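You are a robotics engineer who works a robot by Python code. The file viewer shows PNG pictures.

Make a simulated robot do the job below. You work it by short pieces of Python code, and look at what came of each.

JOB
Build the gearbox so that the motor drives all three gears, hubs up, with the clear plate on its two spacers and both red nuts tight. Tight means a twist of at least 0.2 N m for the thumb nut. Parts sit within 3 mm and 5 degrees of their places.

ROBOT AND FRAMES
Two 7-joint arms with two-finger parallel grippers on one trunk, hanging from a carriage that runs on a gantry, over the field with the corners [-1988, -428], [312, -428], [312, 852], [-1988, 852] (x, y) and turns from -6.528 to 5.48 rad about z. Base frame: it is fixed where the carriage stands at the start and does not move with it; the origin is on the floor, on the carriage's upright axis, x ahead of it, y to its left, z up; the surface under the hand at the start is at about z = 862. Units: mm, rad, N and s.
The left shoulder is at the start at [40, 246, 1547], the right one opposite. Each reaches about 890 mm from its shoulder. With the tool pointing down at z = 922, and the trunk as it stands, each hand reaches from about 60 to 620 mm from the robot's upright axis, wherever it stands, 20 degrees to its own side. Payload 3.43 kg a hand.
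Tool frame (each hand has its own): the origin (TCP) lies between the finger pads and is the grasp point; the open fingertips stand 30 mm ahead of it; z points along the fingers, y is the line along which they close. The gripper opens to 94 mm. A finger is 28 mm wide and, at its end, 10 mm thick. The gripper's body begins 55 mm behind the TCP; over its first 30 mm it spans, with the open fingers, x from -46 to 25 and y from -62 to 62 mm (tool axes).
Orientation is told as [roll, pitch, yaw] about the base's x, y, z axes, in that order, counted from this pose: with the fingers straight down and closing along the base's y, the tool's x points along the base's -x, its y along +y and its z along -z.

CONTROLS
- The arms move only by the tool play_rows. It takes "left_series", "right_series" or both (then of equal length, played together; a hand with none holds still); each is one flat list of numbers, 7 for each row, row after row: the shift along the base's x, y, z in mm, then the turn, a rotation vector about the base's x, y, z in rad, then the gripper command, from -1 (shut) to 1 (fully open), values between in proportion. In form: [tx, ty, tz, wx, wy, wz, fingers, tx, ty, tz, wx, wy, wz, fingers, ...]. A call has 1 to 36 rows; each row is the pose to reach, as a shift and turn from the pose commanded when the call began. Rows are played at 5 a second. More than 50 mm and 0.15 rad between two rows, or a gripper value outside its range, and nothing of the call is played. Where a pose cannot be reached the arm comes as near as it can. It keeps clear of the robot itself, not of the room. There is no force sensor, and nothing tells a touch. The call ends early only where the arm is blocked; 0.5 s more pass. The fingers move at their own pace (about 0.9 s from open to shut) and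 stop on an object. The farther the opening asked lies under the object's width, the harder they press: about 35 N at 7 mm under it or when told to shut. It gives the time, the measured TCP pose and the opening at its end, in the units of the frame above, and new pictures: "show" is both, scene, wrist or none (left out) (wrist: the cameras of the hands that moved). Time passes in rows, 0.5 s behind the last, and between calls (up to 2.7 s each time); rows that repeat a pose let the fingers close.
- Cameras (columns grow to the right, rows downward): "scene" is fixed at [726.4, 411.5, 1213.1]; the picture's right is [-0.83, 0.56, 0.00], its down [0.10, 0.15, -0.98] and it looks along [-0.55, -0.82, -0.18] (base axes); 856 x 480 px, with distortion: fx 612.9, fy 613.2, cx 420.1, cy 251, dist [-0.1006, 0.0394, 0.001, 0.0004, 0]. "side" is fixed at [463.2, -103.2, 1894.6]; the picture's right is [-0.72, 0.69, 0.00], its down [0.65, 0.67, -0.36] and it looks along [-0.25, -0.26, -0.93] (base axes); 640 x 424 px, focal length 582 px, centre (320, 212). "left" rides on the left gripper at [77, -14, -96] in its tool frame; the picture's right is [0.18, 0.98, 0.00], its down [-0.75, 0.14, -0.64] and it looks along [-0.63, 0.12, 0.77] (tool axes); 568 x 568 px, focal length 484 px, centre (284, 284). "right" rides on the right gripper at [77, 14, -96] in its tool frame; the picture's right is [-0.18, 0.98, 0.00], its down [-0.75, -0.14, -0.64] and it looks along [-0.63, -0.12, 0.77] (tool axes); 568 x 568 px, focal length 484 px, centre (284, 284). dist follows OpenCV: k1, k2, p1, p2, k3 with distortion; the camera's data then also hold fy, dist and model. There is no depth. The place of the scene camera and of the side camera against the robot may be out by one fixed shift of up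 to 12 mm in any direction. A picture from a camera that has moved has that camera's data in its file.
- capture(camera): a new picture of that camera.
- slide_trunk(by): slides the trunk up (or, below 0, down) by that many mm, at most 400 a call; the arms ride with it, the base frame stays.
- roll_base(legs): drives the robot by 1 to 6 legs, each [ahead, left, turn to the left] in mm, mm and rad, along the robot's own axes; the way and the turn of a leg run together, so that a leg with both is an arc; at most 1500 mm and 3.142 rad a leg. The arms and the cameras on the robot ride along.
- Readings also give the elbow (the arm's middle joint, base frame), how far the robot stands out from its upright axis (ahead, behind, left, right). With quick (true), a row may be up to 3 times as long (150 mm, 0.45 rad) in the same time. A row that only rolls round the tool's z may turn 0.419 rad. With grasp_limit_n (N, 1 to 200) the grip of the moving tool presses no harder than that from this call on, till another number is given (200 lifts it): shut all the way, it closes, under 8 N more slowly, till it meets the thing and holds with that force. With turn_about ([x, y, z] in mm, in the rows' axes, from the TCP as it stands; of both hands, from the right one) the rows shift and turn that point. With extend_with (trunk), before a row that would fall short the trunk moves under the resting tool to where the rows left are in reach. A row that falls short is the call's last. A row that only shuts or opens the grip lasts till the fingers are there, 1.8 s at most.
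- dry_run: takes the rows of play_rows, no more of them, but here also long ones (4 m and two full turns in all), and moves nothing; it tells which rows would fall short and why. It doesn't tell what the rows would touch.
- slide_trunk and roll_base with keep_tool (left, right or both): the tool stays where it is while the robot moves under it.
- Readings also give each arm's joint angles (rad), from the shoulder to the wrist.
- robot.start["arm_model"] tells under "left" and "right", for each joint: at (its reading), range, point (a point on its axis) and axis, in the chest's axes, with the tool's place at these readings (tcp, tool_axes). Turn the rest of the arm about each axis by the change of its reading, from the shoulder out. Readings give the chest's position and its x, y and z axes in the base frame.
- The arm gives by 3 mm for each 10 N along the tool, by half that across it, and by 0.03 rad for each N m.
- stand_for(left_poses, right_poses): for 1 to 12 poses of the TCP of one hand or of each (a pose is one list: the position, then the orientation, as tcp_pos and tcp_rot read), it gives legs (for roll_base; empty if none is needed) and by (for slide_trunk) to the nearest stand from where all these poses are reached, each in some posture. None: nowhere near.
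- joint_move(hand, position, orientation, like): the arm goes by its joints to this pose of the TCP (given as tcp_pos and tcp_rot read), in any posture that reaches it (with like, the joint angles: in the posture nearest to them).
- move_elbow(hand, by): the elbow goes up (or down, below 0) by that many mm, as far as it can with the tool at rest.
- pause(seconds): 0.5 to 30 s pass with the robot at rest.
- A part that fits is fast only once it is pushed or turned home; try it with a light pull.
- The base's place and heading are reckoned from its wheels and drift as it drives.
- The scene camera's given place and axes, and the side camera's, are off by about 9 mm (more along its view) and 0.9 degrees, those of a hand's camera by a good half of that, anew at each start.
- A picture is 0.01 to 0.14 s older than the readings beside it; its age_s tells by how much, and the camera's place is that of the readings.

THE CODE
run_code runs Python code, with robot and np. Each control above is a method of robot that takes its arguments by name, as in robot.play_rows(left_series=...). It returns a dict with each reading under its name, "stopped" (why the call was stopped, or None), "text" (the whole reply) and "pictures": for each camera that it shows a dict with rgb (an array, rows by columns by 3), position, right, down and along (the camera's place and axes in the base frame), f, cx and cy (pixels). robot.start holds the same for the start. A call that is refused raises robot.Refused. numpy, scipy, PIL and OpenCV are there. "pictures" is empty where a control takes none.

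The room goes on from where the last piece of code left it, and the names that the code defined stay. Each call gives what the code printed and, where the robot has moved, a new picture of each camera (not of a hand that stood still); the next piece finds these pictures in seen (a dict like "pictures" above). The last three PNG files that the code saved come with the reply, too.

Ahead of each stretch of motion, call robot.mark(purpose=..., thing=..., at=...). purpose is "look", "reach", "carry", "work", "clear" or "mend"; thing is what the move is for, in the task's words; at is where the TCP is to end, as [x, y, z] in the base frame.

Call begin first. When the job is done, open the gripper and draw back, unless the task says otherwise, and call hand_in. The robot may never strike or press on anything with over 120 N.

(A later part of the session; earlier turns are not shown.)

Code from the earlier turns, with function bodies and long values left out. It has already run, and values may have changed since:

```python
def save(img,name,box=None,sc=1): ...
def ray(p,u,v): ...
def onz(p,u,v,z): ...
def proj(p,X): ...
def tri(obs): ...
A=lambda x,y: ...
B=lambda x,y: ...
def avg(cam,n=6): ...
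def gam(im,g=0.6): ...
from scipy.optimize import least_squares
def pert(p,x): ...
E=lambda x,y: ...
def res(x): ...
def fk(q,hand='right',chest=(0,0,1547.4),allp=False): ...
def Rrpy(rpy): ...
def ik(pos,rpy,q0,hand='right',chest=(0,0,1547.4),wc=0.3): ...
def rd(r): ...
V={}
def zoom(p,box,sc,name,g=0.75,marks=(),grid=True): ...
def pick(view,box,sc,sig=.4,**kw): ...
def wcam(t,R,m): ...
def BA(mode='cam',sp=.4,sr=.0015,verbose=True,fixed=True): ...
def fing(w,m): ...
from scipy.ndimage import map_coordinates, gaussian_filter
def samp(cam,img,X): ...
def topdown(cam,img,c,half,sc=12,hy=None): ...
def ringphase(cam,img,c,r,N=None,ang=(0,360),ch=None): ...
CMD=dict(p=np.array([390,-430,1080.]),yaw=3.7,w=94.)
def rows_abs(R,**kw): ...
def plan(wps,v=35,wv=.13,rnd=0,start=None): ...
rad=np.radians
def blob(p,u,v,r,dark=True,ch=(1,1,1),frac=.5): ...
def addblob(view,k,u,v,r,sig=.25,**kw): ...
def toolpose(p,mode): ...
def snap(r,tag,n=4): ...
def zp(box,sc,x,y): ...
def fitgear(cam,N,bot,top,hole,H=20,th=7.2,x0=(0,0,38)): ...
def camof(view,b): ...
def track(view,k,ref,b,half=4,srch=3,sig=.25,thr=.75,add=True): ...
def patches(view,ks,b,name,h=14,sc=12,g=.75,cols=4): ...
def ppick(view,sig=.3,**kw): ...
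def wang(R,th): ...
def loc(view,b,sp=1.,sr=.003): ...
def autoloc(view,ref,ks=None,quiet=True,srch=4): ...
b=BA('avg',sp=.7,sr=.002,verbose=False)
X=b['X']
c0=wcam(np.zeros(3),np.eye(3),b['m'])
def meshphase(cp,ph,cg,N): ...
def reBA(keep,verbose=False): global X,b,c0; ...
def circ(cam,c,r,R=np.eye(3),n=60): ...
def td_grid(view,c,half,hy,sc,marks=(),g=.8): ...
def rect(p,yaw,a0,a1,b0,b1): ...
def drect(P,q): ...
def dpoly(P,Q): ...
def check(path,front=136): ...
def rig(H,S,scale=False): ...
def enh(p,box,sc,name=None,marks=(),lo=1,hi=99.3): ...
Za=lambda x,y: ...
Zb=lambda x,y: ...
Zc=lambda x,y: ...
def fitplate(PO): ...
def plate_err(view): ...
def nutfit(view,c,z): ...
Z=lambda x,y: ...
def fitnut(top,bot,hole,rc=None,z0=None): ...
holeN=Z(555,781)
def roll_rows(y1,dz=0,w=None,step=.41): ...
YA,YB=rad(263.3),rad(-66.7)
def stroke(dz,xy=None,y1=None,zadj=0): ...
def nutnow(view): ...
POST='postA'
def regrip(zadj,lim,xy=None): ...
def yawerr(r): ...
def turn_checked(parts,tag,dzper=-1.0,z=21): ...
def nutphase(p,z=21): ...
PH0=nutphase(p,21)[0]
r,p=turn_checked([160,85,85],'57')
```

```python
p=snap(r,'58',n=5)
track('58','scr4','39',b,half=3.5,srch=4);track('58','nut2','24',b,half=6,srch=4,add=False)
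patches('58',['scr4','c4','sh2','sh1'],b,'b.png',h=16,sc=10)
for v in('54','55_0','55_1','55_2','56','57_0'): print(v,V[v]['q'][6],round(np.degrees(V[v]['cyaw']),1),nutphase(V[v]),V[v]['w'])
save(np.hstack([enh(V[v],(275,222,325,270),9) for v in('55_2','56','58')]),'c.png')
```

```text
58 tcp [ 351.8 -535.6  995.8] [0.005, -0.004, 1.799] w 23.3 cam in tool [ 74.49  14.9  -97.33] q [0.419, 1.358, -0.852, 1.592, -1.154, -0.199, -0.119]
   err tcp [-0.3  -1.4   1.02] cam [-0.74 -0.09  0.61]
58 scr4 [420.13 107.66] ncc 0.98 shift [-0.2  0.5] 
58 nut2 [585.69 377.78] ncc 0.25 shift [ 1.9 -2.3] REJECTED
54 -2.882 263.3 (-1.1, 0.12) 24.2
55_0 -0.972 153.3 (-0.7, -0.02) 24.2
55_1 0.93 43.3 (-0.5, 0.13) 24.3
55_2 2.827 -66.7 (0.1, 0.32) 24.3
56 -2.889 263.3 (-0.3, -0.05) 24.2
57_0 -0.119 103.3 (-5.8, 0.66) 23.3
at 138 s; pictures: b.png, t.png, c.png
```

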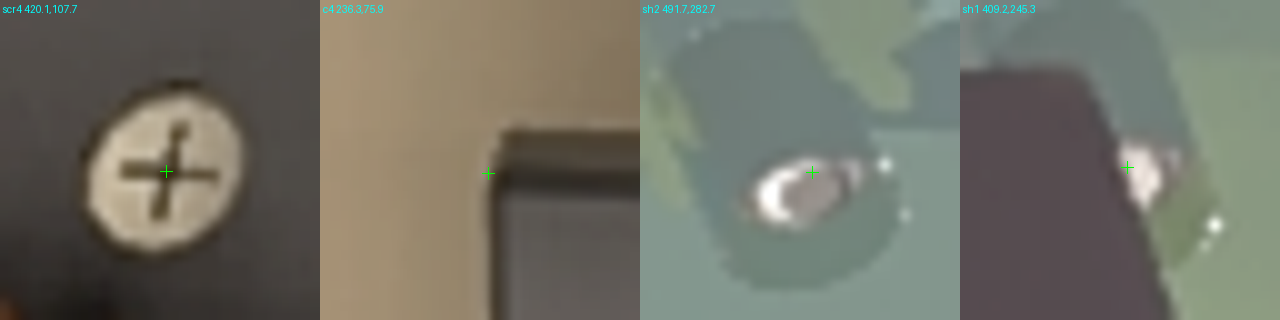

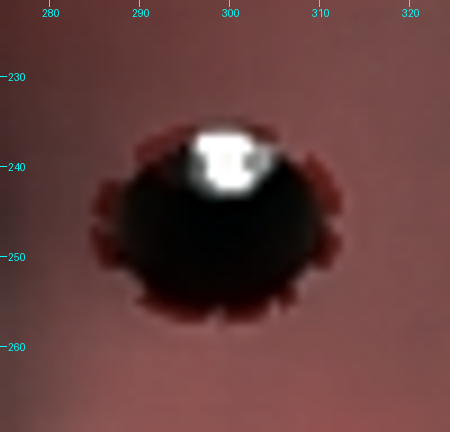

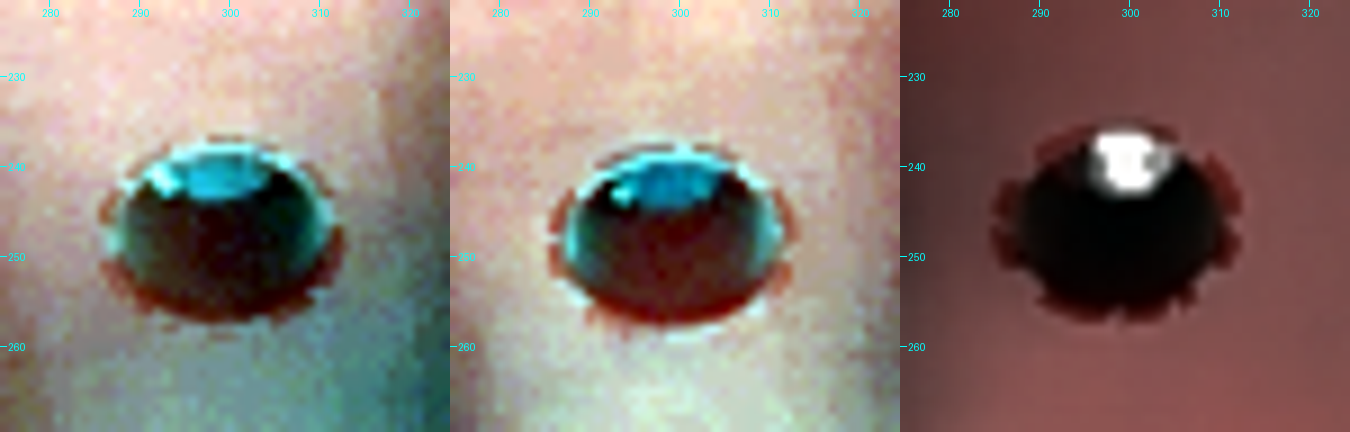

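```python
ppick('58',sh2=(808,192));ppick('58',sig=.4,c4=(500,194))
def edgepts(p,cam,A,Bp,n=25,h=2.5):
    A=np.array(A,float);Bp=np.array(Bp,float);u=(Bp-A)/np.linalg.norm(Bp-A);nn=np.array([-u[1],u[0],0]);ss=np.arange(-h,h,.05);out=[]
    for k in np.linspace(0,1,n):
        P=A+(Bp-A)*k+ss[:,None]*nn;g=np.mean([samp(cam,p['rgb'],P+u*j).sum(-1) for j in(-1,0,1)],0);d=np.abs(np.gradient(gaussian_filter(g,3)));out.append(P[d.argmax()])
    return np.array(out)
for v in('39','58'):
    t,R=loc(v,b,2,.004);yv=np.arctan2(-R[1,0],-R[0,0]);cam=b['cams'][v]
    E_=edgepts(V[v],cam,[368,-561.4,906],[262 if v=='58' else 262,-561.2,906]);k=np.polyfit(E_[:,0],E_[:,1],1)
    print(v,'vision yaw-cmd %.4f'%((yv-V[v]['cyaw']+np.pi)%(2*np.pi)-np.pi),'edge slope %.4f'%k[0],'sd %.2f'%np.std(E_[:,1]-np.polyval(k,E_[:,0])))
cam=b['cams']['58'];o_,dd=ray(cam,298.8,246.2);k=((X['postA'][:2]-o_[:2])@dd[:2])/(dd[:2]@dd[:2]);print('nut top',o_+dd*k)
```

```text
loc 39 [ 351.69 -533.34  970.63] tcp-cmd [-0.52 -1.24  1.8 ] rms 0.19 n 3
39 vision yaw-cmd -0.0026 edge slope -0.0220 sd 0.60
loc 58 [ 351.6  -535.71  995.69] tcp-cmd [-0.5  -1.51  0.91] rms 1.01 n 3
58 vision yaw-cmd -0.0040 edge slope -0.0143 sd 0.72
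nut top [ 351.65 -535.64  973.61]
at 138 s; pictures: none, as the robot has not moved
```

```python
w0=(np.degrees(CMD['yaw'])-nutphase(V['58'])[0])%30
c=CMD['p'].copy();y=CMD['yaw']
r=rows_abs([[*c,y,0],[*c,y-rad(6),0],[*c,y-rad(13),0],[*c,y-rad(20),0],[*c,y-rad(24),0]],grasp_limit_n=200)
p=snap(r,'59',n=3);ph=nutphase(p);print(ph,'nut world phase before/after',w0,(np.degrees(CMD['yaw'])-ph[0])%30)
zoom(p,(230,150,370,300),6,'a.png',.6)
```

```text
t 139.2 cmd [ 352.1  -534.2   994.78] 79.3 err [-0.2  -1.3   1.02] [0.003, 0.0, 0.002] w 23.1 stopped None q [0.454, 1.37, -0.895, 1.606, -1.147, -0.194, 0.307]
59 tcp [ 351.9 -535.5  995.8] [0.003, 0.0, 1.386] w 23.1 cam in tool [ 75.4   15.09 -97.46] q [0.454, 1.37, -0.895, 1.606, -1.147, -0.194, 0.307]
   err tcp [-0.2  -1.3   1.02] cam [ 0.1  -0.58  0.69]
(-5.8, 0.69) nut world phase before/after 19.200000000000017 25.099999999999994
at 139 s; pictures: scene, right, side, a.png
```

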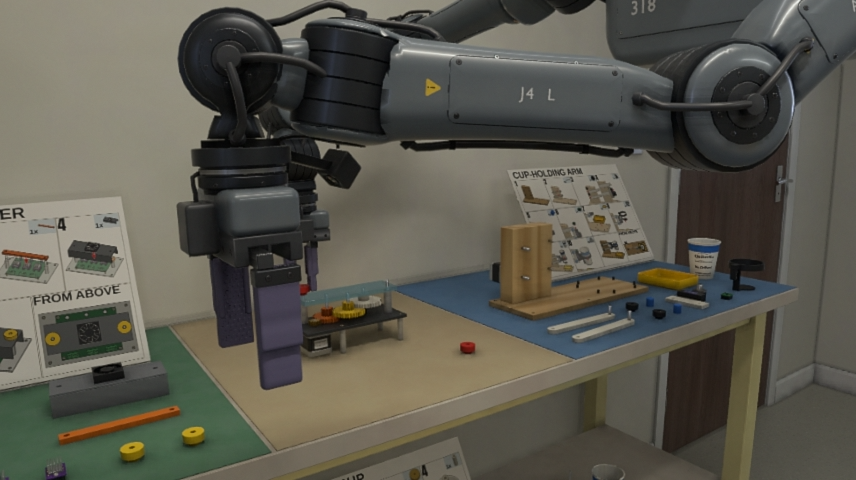

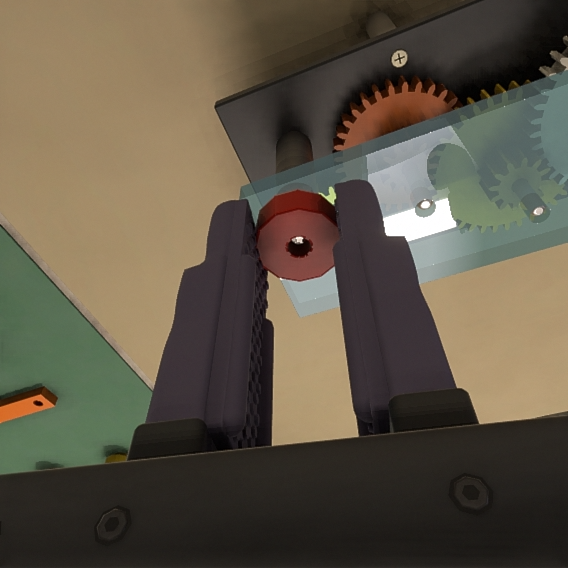

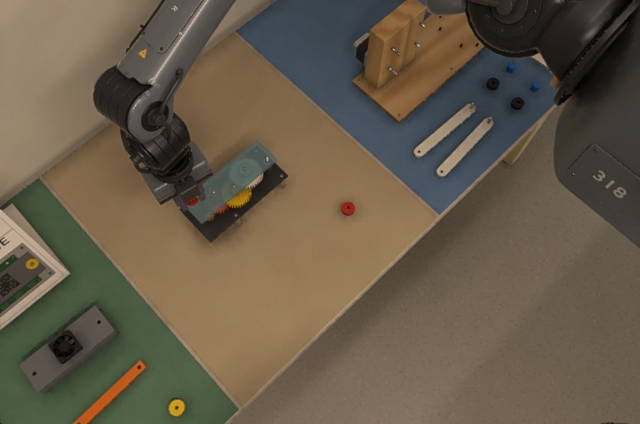

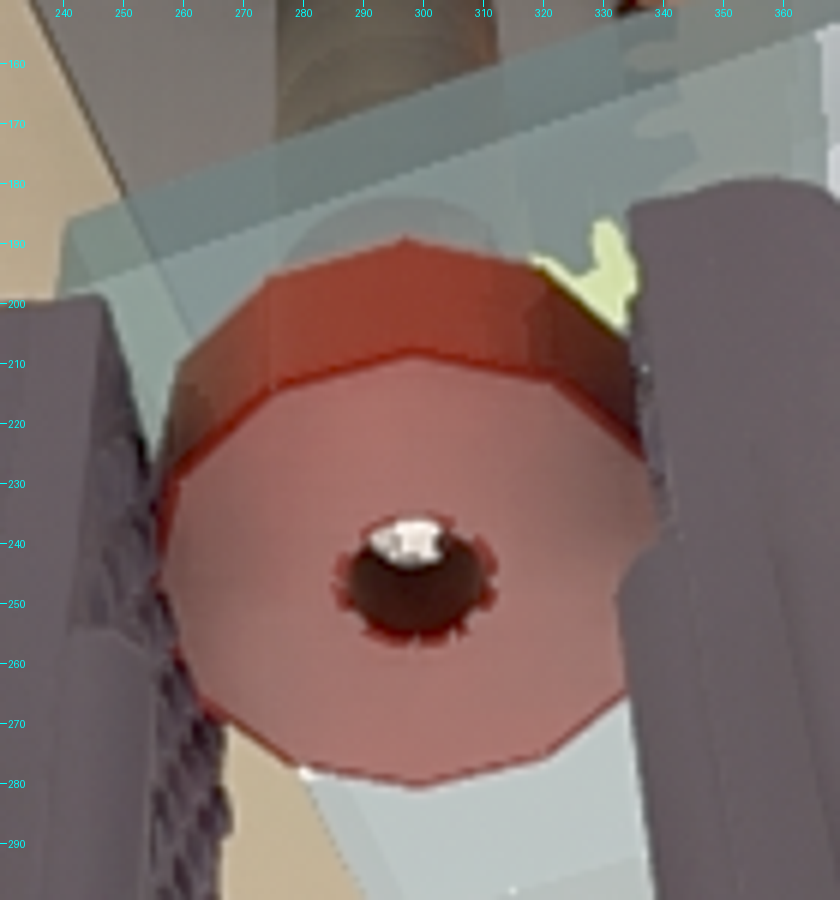

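```python
def tighten(step,nmax,tag):
    ph0=nutphase(V[LAST[0]])[0]
    for i in range(nmax):
        c=CMD['p'].copy();y=CMD['yaw']
        r=rows_abs([[*c,y-rad(step*k),0] for k in(.4,.8,1)])
        p=snap(r,f'{tag}_{i}',n=2);ph=nutphase(p);LAST[0]=p['tag'];lag=(ph0-ph[0]+5)%30-5;print('   phase',ph,'lag',round(lag,1),'yawerr %.3f'%yawerr(r));ph0=ph[0]
        if lag>step*.5 or yawerr(r)>.014 or r['stopped']: break
    return r,p
LAST=['59'];r,p=tighten(20,3,'60');zoom(p,(230,150,370,300),6,'a.png',.6)
```

```text
t 140.0 cmd [ 352.1  -534.2   994.78] 59.3 err [ 0.6  -1.    1.42] [0.001, -0.001, 0.003] w 23.1 stopped None q [0.431, 1.367, -0.866, 1.604, -1.152, -0.197, 0.648]
60_0 tcp [ 352.7 -535.2  996.2] [0.001, -0.001, 1.038] w 23.1 cam in tool [ 75.09  15.2  -97.26] q [0.431, 1.367, -0.866, 1.604, -1.152, -0.197, 0.648]
   err tcp [ 0.6  -1.    1.42] cam [1.12 0.31 0.76]
   phase (-6.1, 0.72) lag 0.3 yawerr 0.003
t 141.1 cmd [ 352.1  -534.2   994.78] 39.3 err [ 0.6  -1.2   1.32] [0.002, -0.002, -0.001] w 23.1 stopped None q [0.405, 1.365, -0.834, 1.602, -1.155, -0.199, 0.998]
60_1 tcp [ 352.7 -535.4  996.1] [0.002, -0.002, 0.685] w 23.1 cam in tool [ 77.39  16.19 -96.92] q [0.405, 1.365, -0.834, 1.602, -1.155, -0.199, 0.998]
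   err tcp [ 0.6  -1.2   1.32] cam [-0.01 -0.69  0.6 ]
   phase (-6.5, 0.72) lag 0.4 yawerr -0.001
t 142.6 cmd [ 352.1  -534.2   994.78] 19.3 err [ 0.6  -1.3   1.32] [0.005, -0.001, 0.0] w 23.1 stopped None q [0.38, 1.361, -0.805, 1.6, -1.161, -0.202, 1.34]
60_2 tcp [ 352.7 -535.5  996.1] [0.005, -0.001, 0.337] w 23.1 cam in tool [ 77.35  15.64 -95.7 ] q [0.38, 1.361, -0.805, 1.6, -1.161, -0.202, 1.34]
   err tcp [ 0.6  -1.3   1.32] cam [ 0.95 -0.83 -0.5 ]
   phase (-6.5, 0.8) lag 0.0 yawerr 0.000
at 143 s; pictures: scene, right, side, a.png
```

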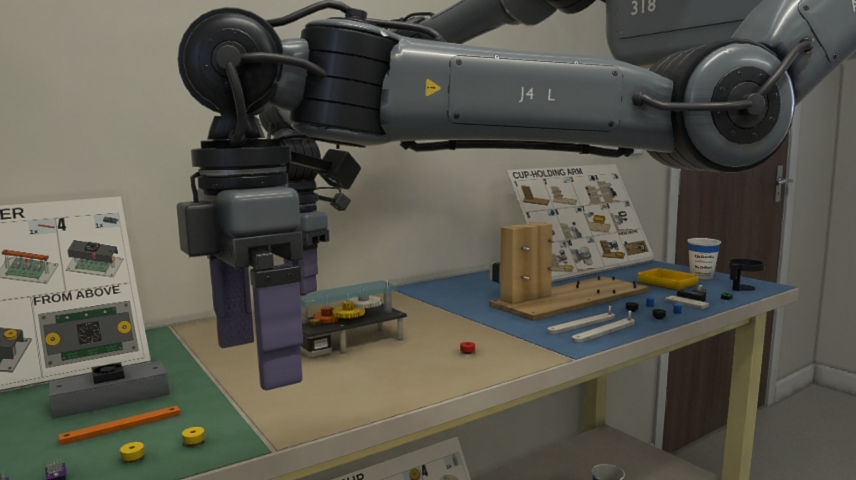

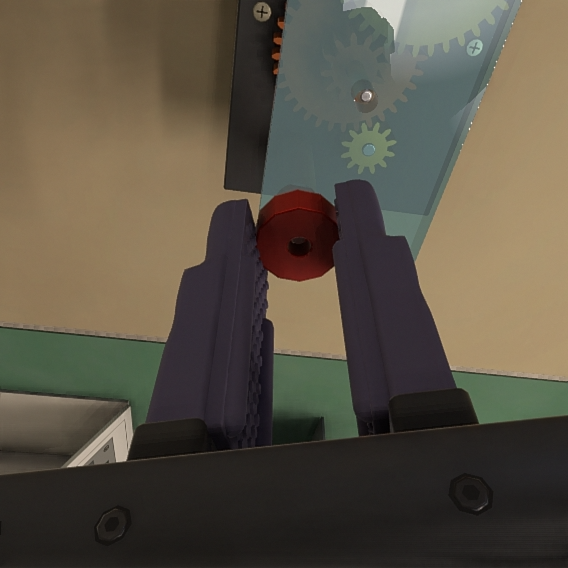

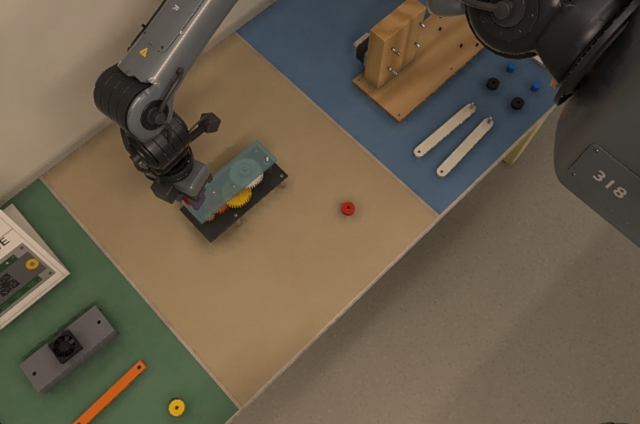

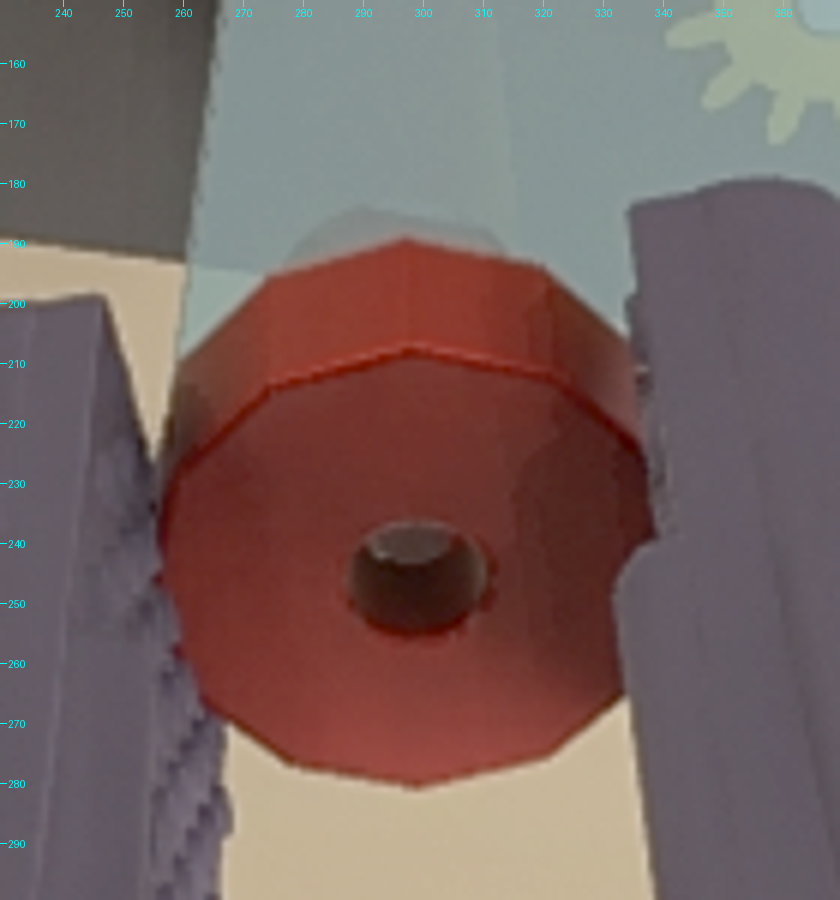

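```python
r,p=tighten(43,2,'61');zoom(p,(230,150,370,300),6,'a.png',.6)
save(np.hstack([enh(V[v],(275,222,325,270),9) for v in('55_2','60_2',LAST[0])]),'c.png')
```

```text
t 143.6 cmd [ 352.1  -534.2   994.78] -23.7 err [ 0.6  -1.3   1.22] [-0.002, 0.0, -0.004] w 23.1 stopped None q [0.33, 1.346, -0.735, 1.597, -1.18, -0.223, 2.087]
61_0 tcp [ 352.7 -535.5  996. ] [-0.002, 0.0, -0.418] w 23.1 cam in tool [ 77.21  14.75 -97.43] q [0.33, 1.346, -0.735, 1.597, -1.18, -0.223, 2.087]
   err tcp [ 0.6  -1.3   1.22] cam [ 1.71 -1.23  0.78]
   phase (-6.2, 0.91) lag -0.3 yawerr -0.004
t 144.5 cmd [ 352.1  -534.2   994.78] -66.7 err [ 0.5  -1.5   1.12] [0.0, 0.002, -0.004] w 23.1 stopped None q [0.274, 1.333, -0.66, 1.592, -1.197, -0.236, 2.826]
61_1 tcp [ 352.6 -535.7  995.9] [0.0, 0.002, -1.168] w 23.1 cam in tool [ 78.14  12.99 -96.74] q [0.274, 1.333, -0.66, 1.592, -1.197, -0.236, 2.826]
   err tcp [ 0.5  -1.5   1.12] cam [ 0.29 -1.94  0.18]
   phase (-6.4, 0.87) lag 0.2 yawerr -0.004
at 144 s; pictures: scene, right, side, a.png, t.png, c.png
```

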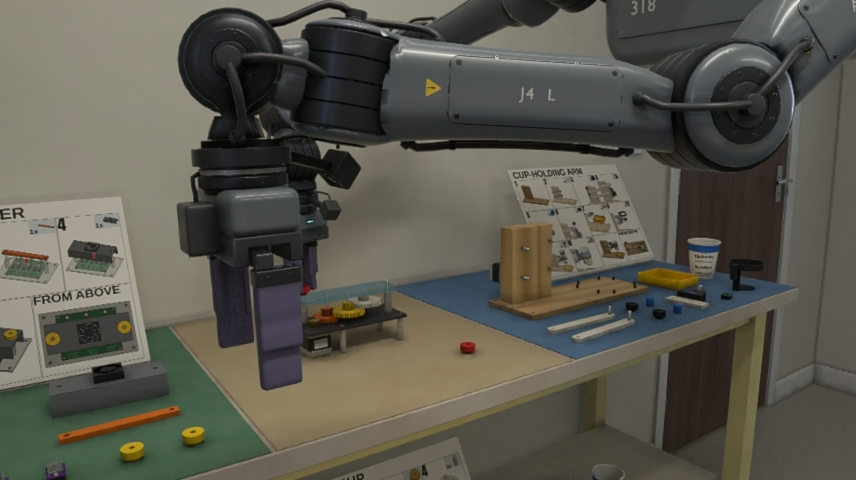

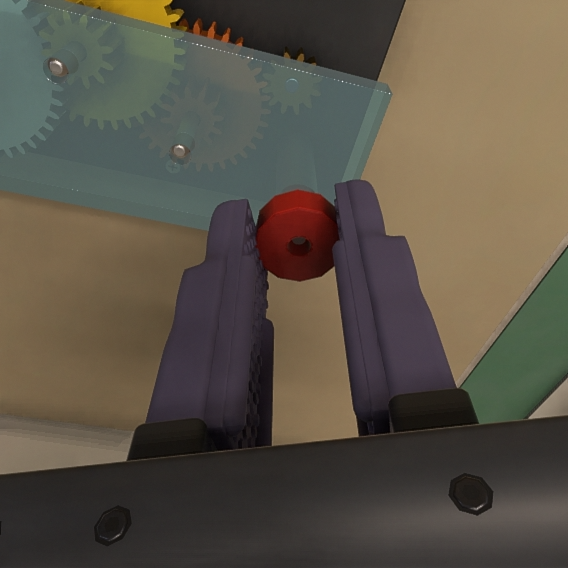

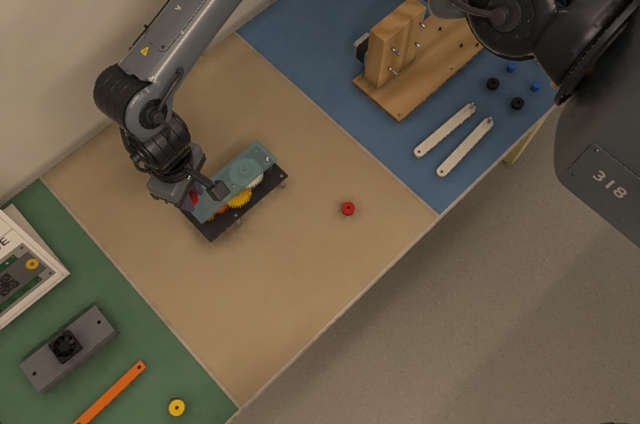

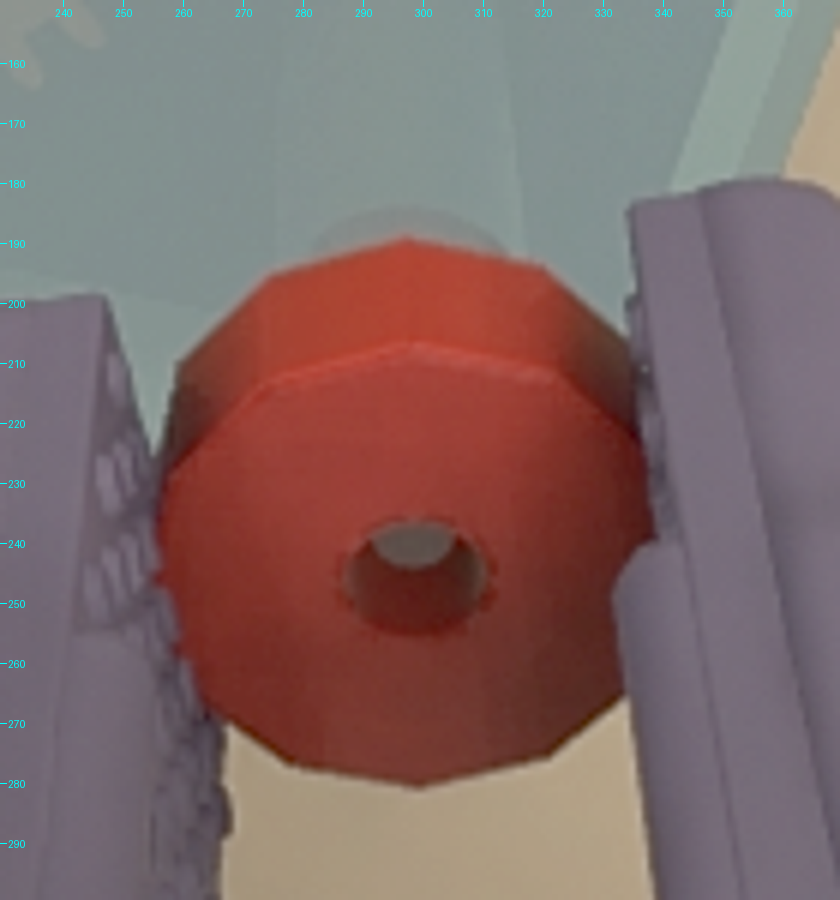

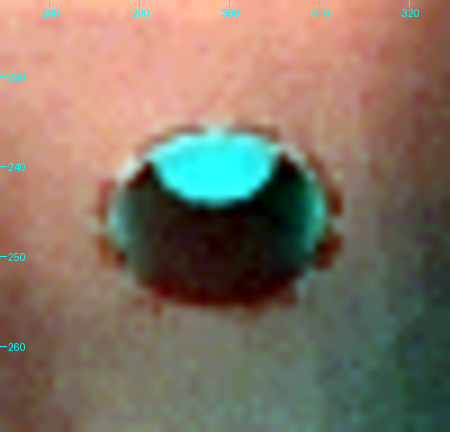

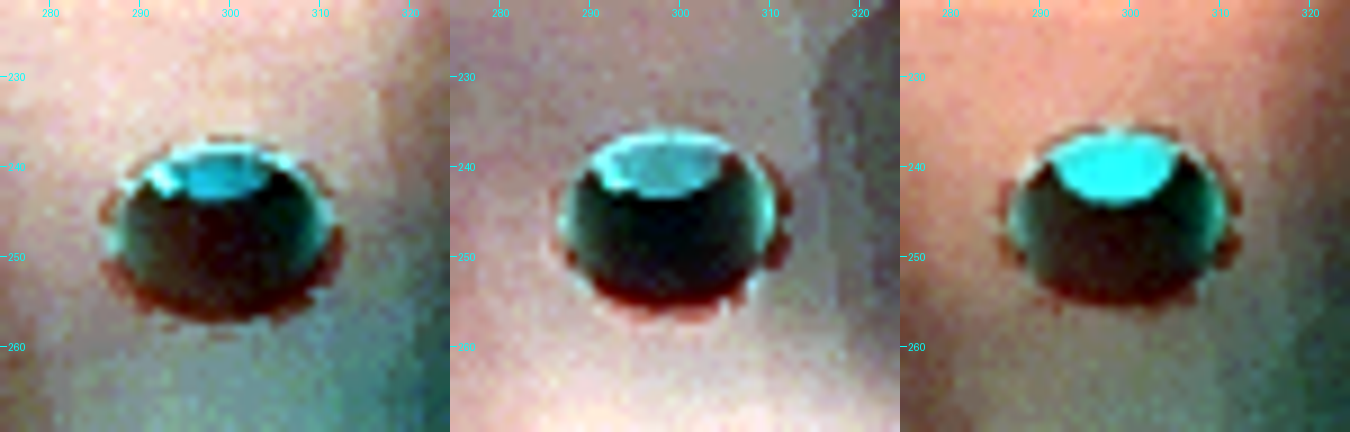

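```python
YA=rad(239.7)
r=regrip(-1.0,200);p=snap(r,'62',n=2);print(nutphase(p));LAST=['62']
r,p=tighten(50,6,'63');zoom(p,(230,150,370,300),6,'a.png',.6)
save(np.hstack([enh(V[v],(275,222,325,270),9) for v in('61_1','62',LAST[0])]),'c.png')
```

```text
t 145.8 cmd [ 352.1  -534.2   994.78] -66.7 err [ 0.2  -2.2   1.32] [0.0, 0.0, -0.004] w 34.2 stopped None q [0.278, 1.333, -0.66, 1.593, -1.201, -0.236, 2.827]
t 149.7 cmd [ 352.1  -534.2   993.78] 239.7 err [-0.9  -1.7   0.52] [0.0, 0.001, 0.002] w 23.9 stopped None q [0.578, 1.388, -1.054, 1.613, -1.108, -0.173, -2.477]
62 tcp [ 351.2 -535.9  994.3] [0.0, 0.001, -2.098] w 23.9 cam in tool [ 78.51  13.25 -97.22] q [0.578, 1.388, -1.054, 1.613, -1.108, -0.173, -2.477]
   err tcp [-0.9  -1.7   0.52] cam [ 0.1  -1.41  0.19]
(1.2, -0.01)
t 150.7 cmd [ 352.1  -534.2   993.78] 189.7 err [-1.   -1.5   0.32] [0.002, -0.001, -0.005] w 23.8 stopped None q [0.524, 1.382, -0.988, 1.611, -1.121, -0.183, -1.604]
63_0 tcp [ 351.1 -535.7  994.1] [0.002, -0.001, -2.977] w 23.8 cam in tool [ 77.05  13.01 -97.55] q [0.524, 1.382, -0.988, 1.611, -1.121, -0.183, -1.604]
   err tcp [-1.   -1.5   0.32] cam [-0.12 -1.63 -0.01]
   phase (1.3, -0.02) lag -0.1 yawerr -0.005
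t 152.0 cmd [ 352.1  -534.2   993.78] 139.7 err [-0.9  -1.3   0.22] [0.0, 0.0, -0.001] w 23.8 stopped None q [0.469, 1.374, -0.922, 1.606, -1.134, -0.192, -0.744]
63_1 tcp [ 351.2 -535.5  994. ] [0.0, 0.0, 2.437] w 23.8 cam in tool [ 75.25  13.33 -97.3 ] q [0.469, 1.374, -0.922, 1.606, -1.134, -0.192, -0.744]
   err tcp [-0.9  -1.3   0.22] cam [-1.13 -0.83 -0.27]
   phase (1.3, -0.25) lag 0.0 yawerr -0.001
t 153.1 cmd [ 352.1  -534.2   993.78] 89.7 err [-0.7  -1.2   0.12] [0.0, 0.001, 0.0] w 23.8 stopped None q [0.48, 1.375, -0.932, 1.606, -1.133, -0.188, 0.129]
63_2 tcp [ 351.4 -535.4  993.9] [0.0, 0.001, 1.566] w 23.8 cam in tool [ 75.47  14.64 -96.82] q [0.48, 1.375, -0.932, 1.606, -1.133, -0.188, 0.129]
   err tcp [-0.7  -1.2   0.12] cam [-0.41 -0.56 -0.77]
   phase (0.8, -0.2) lag 0.5 yawerr 0.000
t 154.1 cmd [ 352.1  -534.2   993.78] 39.7 err [ 1.2  -0.5  -0.78] [-0.001, -0.002, -0.002] w 23.8 stopped None q [0.422, 1.367, -0.859, 1.602, -1.147, -0.199, 0.993]
63_3 tcp [ 353.3 -534.7  993. ] [-0.001, -0.002, 0.691] w 23.8 cam in tool [ 77.1   15.17 -98.97] q [0.422, 1.367, -0.859, 1.602, -1.147, -0.199, 0.993]
   err tcp [ 1.2  -0.5  -0.78] cam [ 1.16 -0.22  0.49]
   phase (1.2, -0.08) lag -0.4 yawerr -0.002
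t 155.0 cmd [ 352.1  -534.2   993.78] -10.3 err [ 1.2  -0.7  -0.88] [0.0, -0.005, -0.005] w 23.8 stopped None q [0.358, 1.356, -0.78, 1.602, -1.159, -0.215, 1.861]
63_4 tcp [ 353.3 -534.9  992.9] [0.0, -0.005, -0.185] w 23.8 cam in tool [ 77.43  14.62 -97.19] q [0.358, 1.356, -0.78, 1.602, -1.159, -0.215, 1.861]
   err tcp [ 1.2  -0.7  -0.88] cam [ 1.82 -0.9  -1.5 ]
   phase (1.5, 0.06) lag -0.3 yawerr -0.005
t 155.9 cmd [ 352.1  -534.2   993.78] -60.3 err [ 1.1  -0.7  -0.98] [0.0, -0.006, -0.004] w 23.8 stopped None q [0.298, 1.34, -0.698, 1.599, -1.182, -0.237, 2.721]
63_5 tcp [ 353.2 -534.9  992.8] [0.0, -0.006, -1.056] w 23.8 cam in tool [ 77.34  12.95 -98.37] q [0.298, 1.34, -0.698, 1.599, -1.182, -0.237, 2.721]
   err tcp [ 1.1  -0.7  -0.98] cam [ 1.04 -1.93 -0.37]
   phase (1.9, 0.1) lag -0.4 yawerr -0.004
at 156 s; pictures: scene, right, side, a.png, t.png, c.png
```

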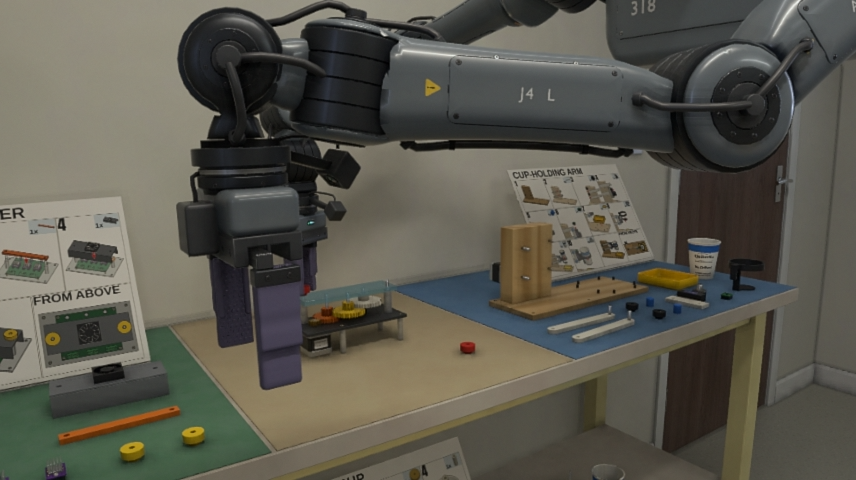

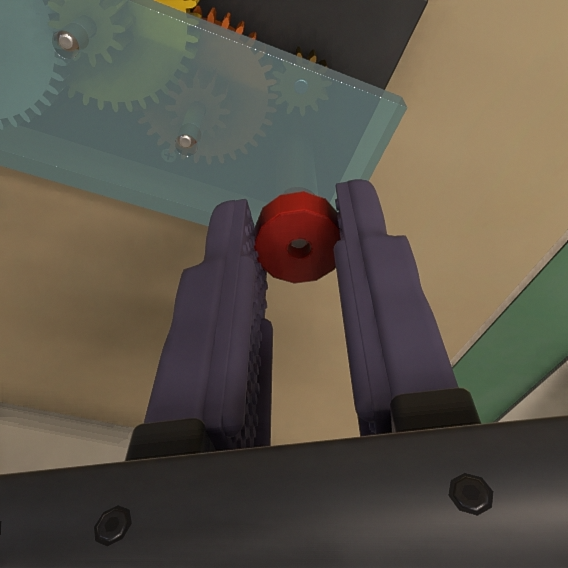

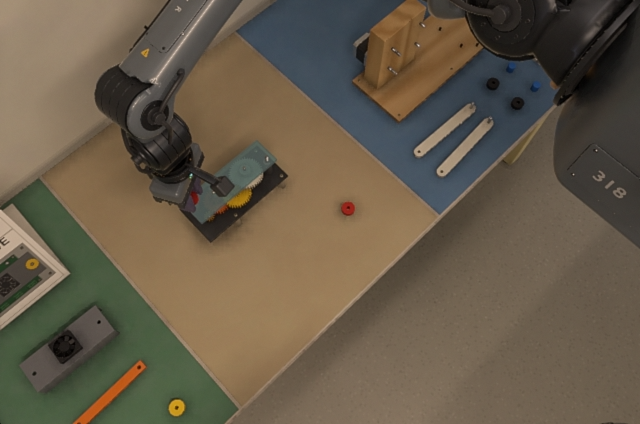

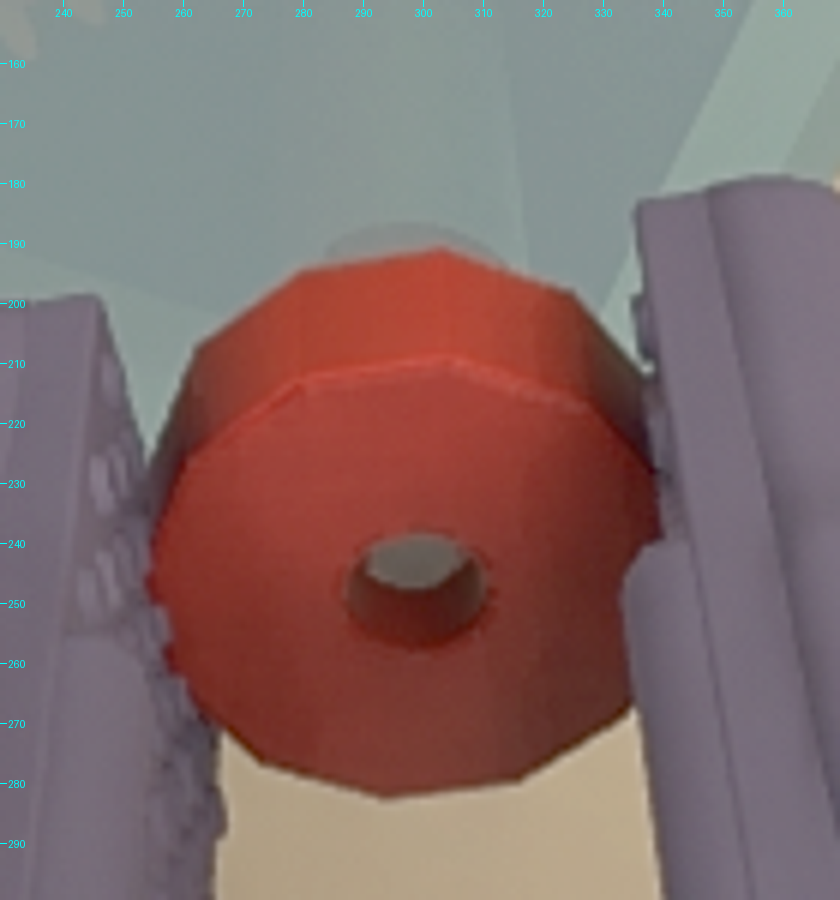

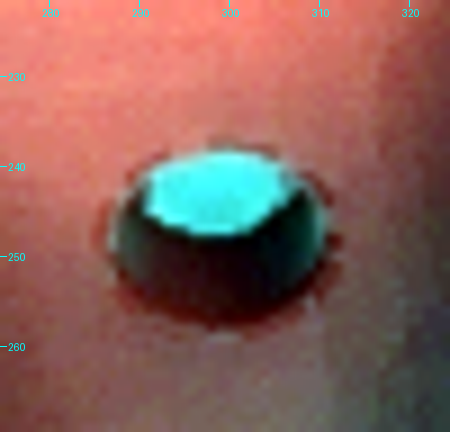

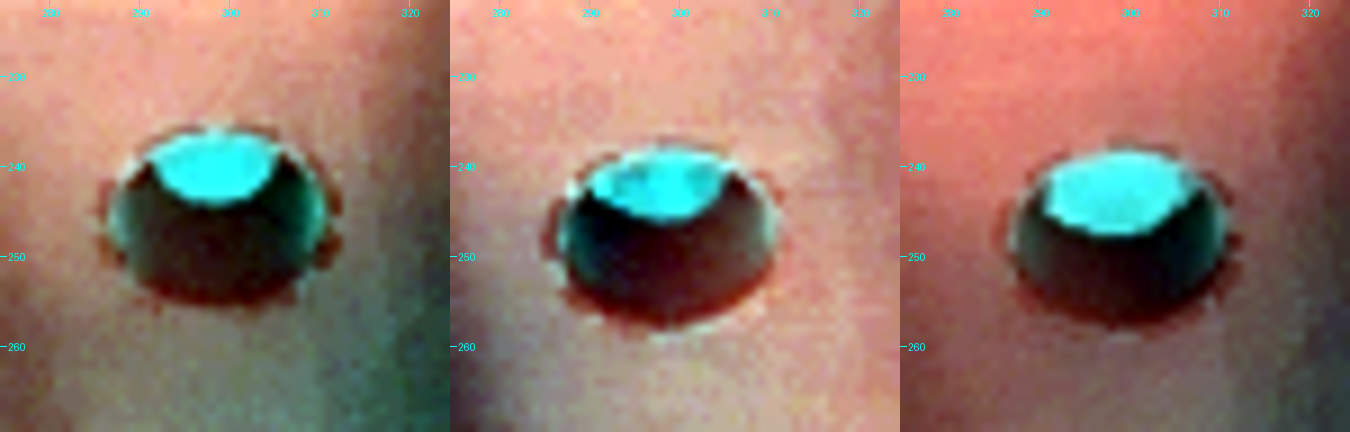

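```python
scN=avg('scene',6);cs=b['cams']['sc']
mk=[proj(cs,[351.8,-535.6,z]) for z in(950,958,963,973)]
zoom(scN,(292,272,332,312),24,'a.png',.7,marks=mk)
zoom(scN,(450,332,485,362),24,'b.png',.7,marks=[proj(cs,[139.4,-358.2,z]) for z in(862,867,877.4)]+[circ(cs,[139.4,-358.2,862],7),circ(cs,[139.4,-358.2,877.4],12.7),circ(cs,[139.4,-358.2,867.4],12.7)])
```

```text
at 156 s; pictures: a.png, b.png
```

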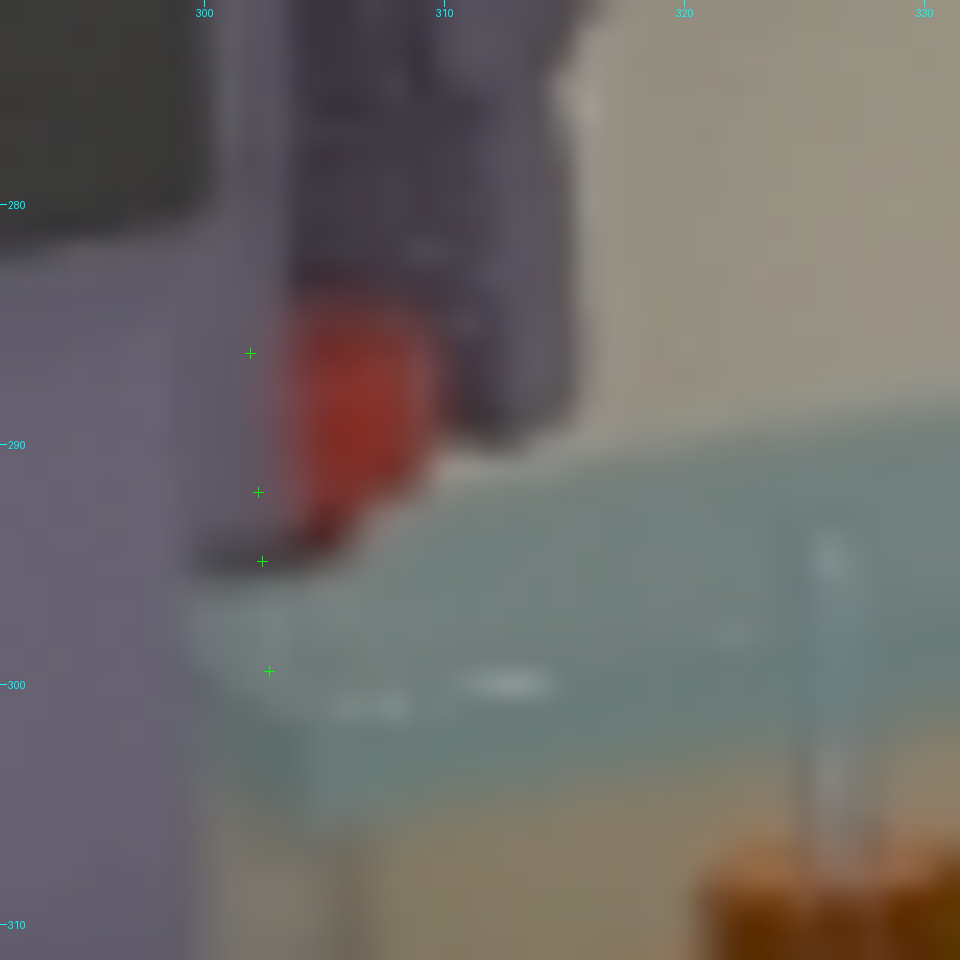

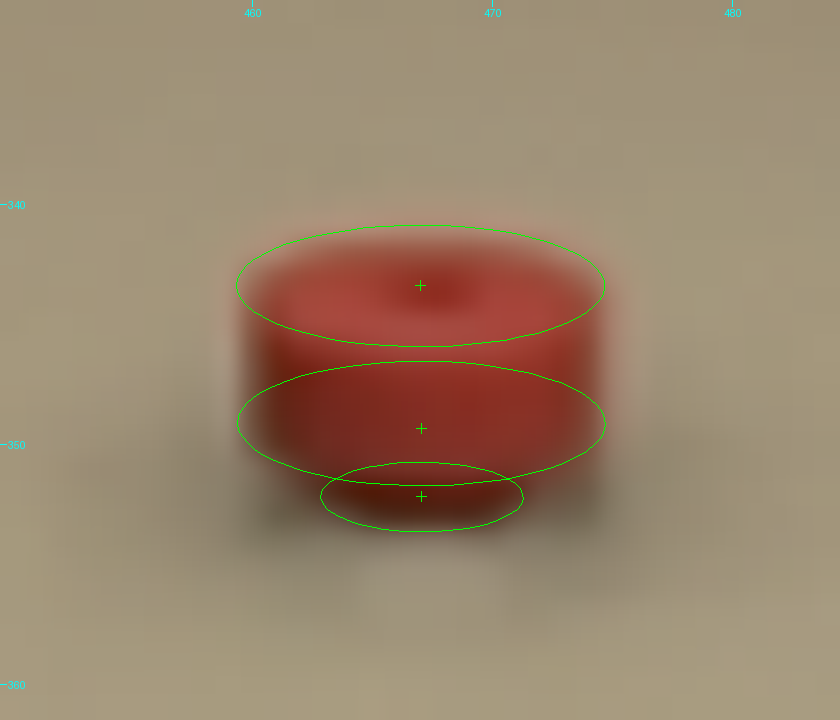

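```python
import inspect
robot.mark(purpose='work',thing='red nut',at=[352.1,-534.2,993.0])
YA=rad(237.8)
r=regrip(-0.8,200)
p=snap(r,'64');LAST=['64'];print(nutphase(p))
r,p=tighten(50,6,'65')
zoom(p,(200,130,420,350),4,'a.png')
```

```text
t 157.4 cmd [ 352.1  -534.2   993.78] -60.3 err [ 1.   -0.5  -0.28] [-0.001, -0.002, -0.002] w 33.8 stopped None q [0.3, 1.34, -0.698, 1.6, -1.189, -0.234, 2.721]
t 161.3 cmd [ 352.1  -534.2   992.98] 237.8 err [ 1.2  -1.    0.22] [0.002, -0.003, 0.004] w 24.7 stopped None q [0.585, 1.386, -1.065, 1.611, -1.107, -0.175, -2.443]
64 tcp [ 353.3 -535.2  993.2] [0.002, -0.003, -2.129] w 24.7 cam in tool [ 75.9   12.15 -99.3 ] q [0.585, 1.386, -1.065, 1.611, -1.107, -0.175, -2.443]
   err tcp [ 1.2  -1.    0.22] cam [-0.15 -1.94  1.78]
(0.2, 0.18)
t 162.3 cmd [ 352.1  -534.2   992.98] 187.8 err [ 0.1  -2.1   1.32] [0.001, -0.002, -0.002] w 24.7 stopped None q [0.532, 1.377, -0.997, 1.604, -1.122, -0.183, -1.576]
65_0 tcp [ 352.2 -536.3  994.3] [0.001, -0.002, -3.007] w 24.7 cam in tool [ 77.49  11.42 -97.64] q [0.532, 1.377, -0.997, 1.604, -1.122, -0.183, -1.576]
   err tcp [ 0.1  -2.1   1.32] cam [ 1.11 -0.8   1.17]
   phase (-0.2, 0.14) lag 0.4 yawerr -0.002
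t 163.2 cmd [ 352.1  -534.2   992.98] 137.8 err [ 0.   -2.4   1.22] [0.001, -0.001, -0.004] w 24.7 stopped None q [0.475, 1.368, -0.927, 1.6, -1.134, -0.19, -0.71]
65_1 tcp [ 352.1 -536.6  994.2] [0.001, -0.001, 2.401] w 24.7 cam in tool [ 75.06  12.95 -96.96] q [0.475, 1.368, -0.927, 1.6, -1.134, -0.19, -0.71]
   err tcp [ 0.   -2.4   1.22] cam [ 0.04 -1.32  0.45]
   phase (0.7, -0.1) lag -0.9 yawerr -0.004
t 164.1 cmd [ 352.1  -534.2   992.98] 87.8 err [-0.3  -2.6   1.12] [0.002, 0.0, -0.0] w 24.7 stopped None q [0.473, 1.37, -0.927, 1.599, -1.133, -0.19, 0.157]
65_2 tcp [ 351.8 -536.8  994.1] [0.002, 0.0, 1.532] w 24.7 cam in tool [ 74.66  15.81 -96.27] q [0.473, 1.37, -0.927, 1.599, -1.133, -0.19, 0.157]
   err tcp [-0.3  -2.6   1.12] cam [-1.11 -1.08 -0.32]
   phase (0.4, -0.03) lag 0.3 yawerr -0.000
t 165.7 cmd [ 352.1  -534.2   992.98] 37.8 err [ 0.4  -1.6   0.82] [0.002, -0.003, 0.005] w 23.1 stopped None q [0.412, 1.361, -0.85, 1.599, -1.143, -0.202, 1.016]
65_3 tcp [ 352.5 -535.8  993.8] [0.002, -0.003, 0.665] w 23.1 cam in tool [ 75.07  16.72 -97.49] q [0.412, 1.361, -0.85, 1.599, -1.143, -0.202, 1.016]
   err tcp [ 0.4  -1.6   0.82] cam [1.26 0.78 0.63]
   phase (8.6, 1.3) lag 21.8 yawerr 0.005
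t 166.7 cmd [ 352.1  -534.2   992.98] -12.2 err [-0.2  -0.2   0.12] [0.002, 0.002, 0.009] w 24.9 stopped None q [0.351, 1.349, -0.77, 1.593, -1.164, -0.215, 1.874]
65_4 tcp [ 351.9 -534.4  993.1] [0.002, 0.002, -0.204] w 24.9 cam in tool [ 78.56  14.21 -97.61] q [0.351, 1.349, -0.77, 1.593, -1.164, -0.215, 1.874]
   err tcp [-0.2  -0.2   0.12] cam [-0.69 -0.84  0.05]
   phase (12.3, -0.33) lag -3.7 yawerr 0.009
t 167.7 cmd [ 352.1  -534.2   992.98] -62.2 err [ 0.3  -0.7   0.02] [0.003, -0.002, 0.007] w 24.5 stopped None q [0.284, 1.333, -0.682, 1.588, -1.183, -0.234, 2.733]
65_5 tcp [ 352.4 -534.9  993. ] [0.003, -0.002, -1.079] w 24.5 cam in tool [ 76.81  14.1  -99.21] q [0.284, 1.333, -0.682, 1.588, -1.183, -0.234, 2.733]
   err tcp [ 0.3  -0.7   0.02] cam [ 1.45 -1.63  1.31]
   phase (-8.2, 0.77) lag 20.5 yawerr 0.007
at 168 s; pictures: scene, side, a.png
```

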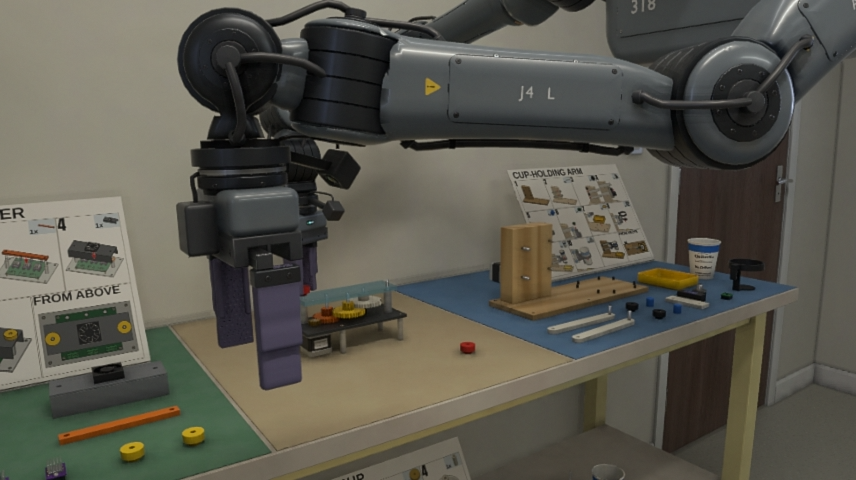

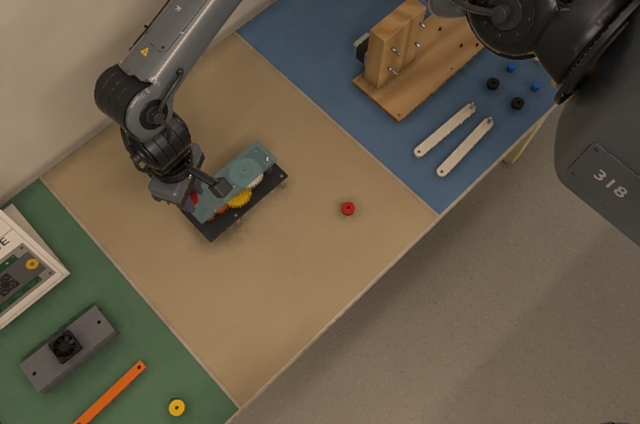

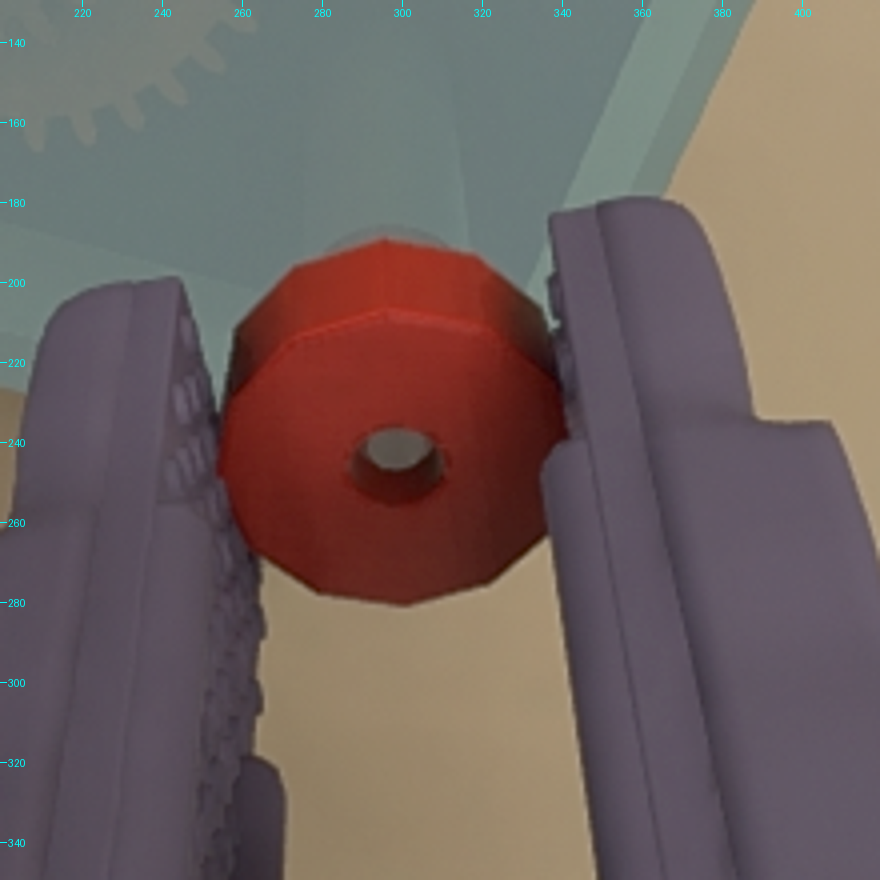

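```python
from PIL import Image
ims=[]
for t in ['64','65_2','65_3','65_4','65_5']:
    p=V[t];ims.append(np.array(Image.fromarray(p['rgb'].astype(np.uint8)).crop((230,170,370,310)).resize((420,420),Image.BICUBIC)))
    ph=nutphase(p);print(t,ph,(np.degrees(p['cyaw'])-ph[0])%30)
Image.fromarray(np.vstack([np.hstack(ims[:3]),np.hstack(ims[3:]+[ims[0]*0])])).save('a.png')
zoom(V['65_5'],(0,0,568,568),1.6,'b.png')
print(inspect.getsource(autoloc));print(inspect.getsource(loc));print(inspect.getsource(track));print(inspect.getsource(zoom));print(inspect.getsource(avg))
print({k:np.round(v,1).tolist() for k,v in X.items()})
print(list(V.keys()))
```

```text
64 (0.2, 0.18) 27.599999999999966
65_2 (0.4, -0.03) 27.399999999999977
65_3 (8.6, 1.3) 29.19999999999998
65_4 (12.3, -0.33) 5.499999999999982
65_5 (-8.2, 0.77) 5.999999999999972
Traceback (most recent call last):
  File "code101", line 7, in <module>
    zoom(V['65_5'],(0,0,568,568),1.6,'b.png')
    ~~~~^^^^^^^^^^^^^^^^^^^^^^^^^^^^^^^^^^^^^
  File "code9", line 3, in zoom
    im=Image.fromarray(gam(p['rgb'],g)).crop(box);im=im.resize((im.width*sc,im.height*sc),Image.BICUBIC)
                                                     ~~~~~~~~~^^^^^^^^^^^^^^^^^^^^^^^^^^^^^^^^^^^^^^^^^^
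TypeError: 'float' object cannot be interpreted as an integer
at 168 s; pictures: a.png
```

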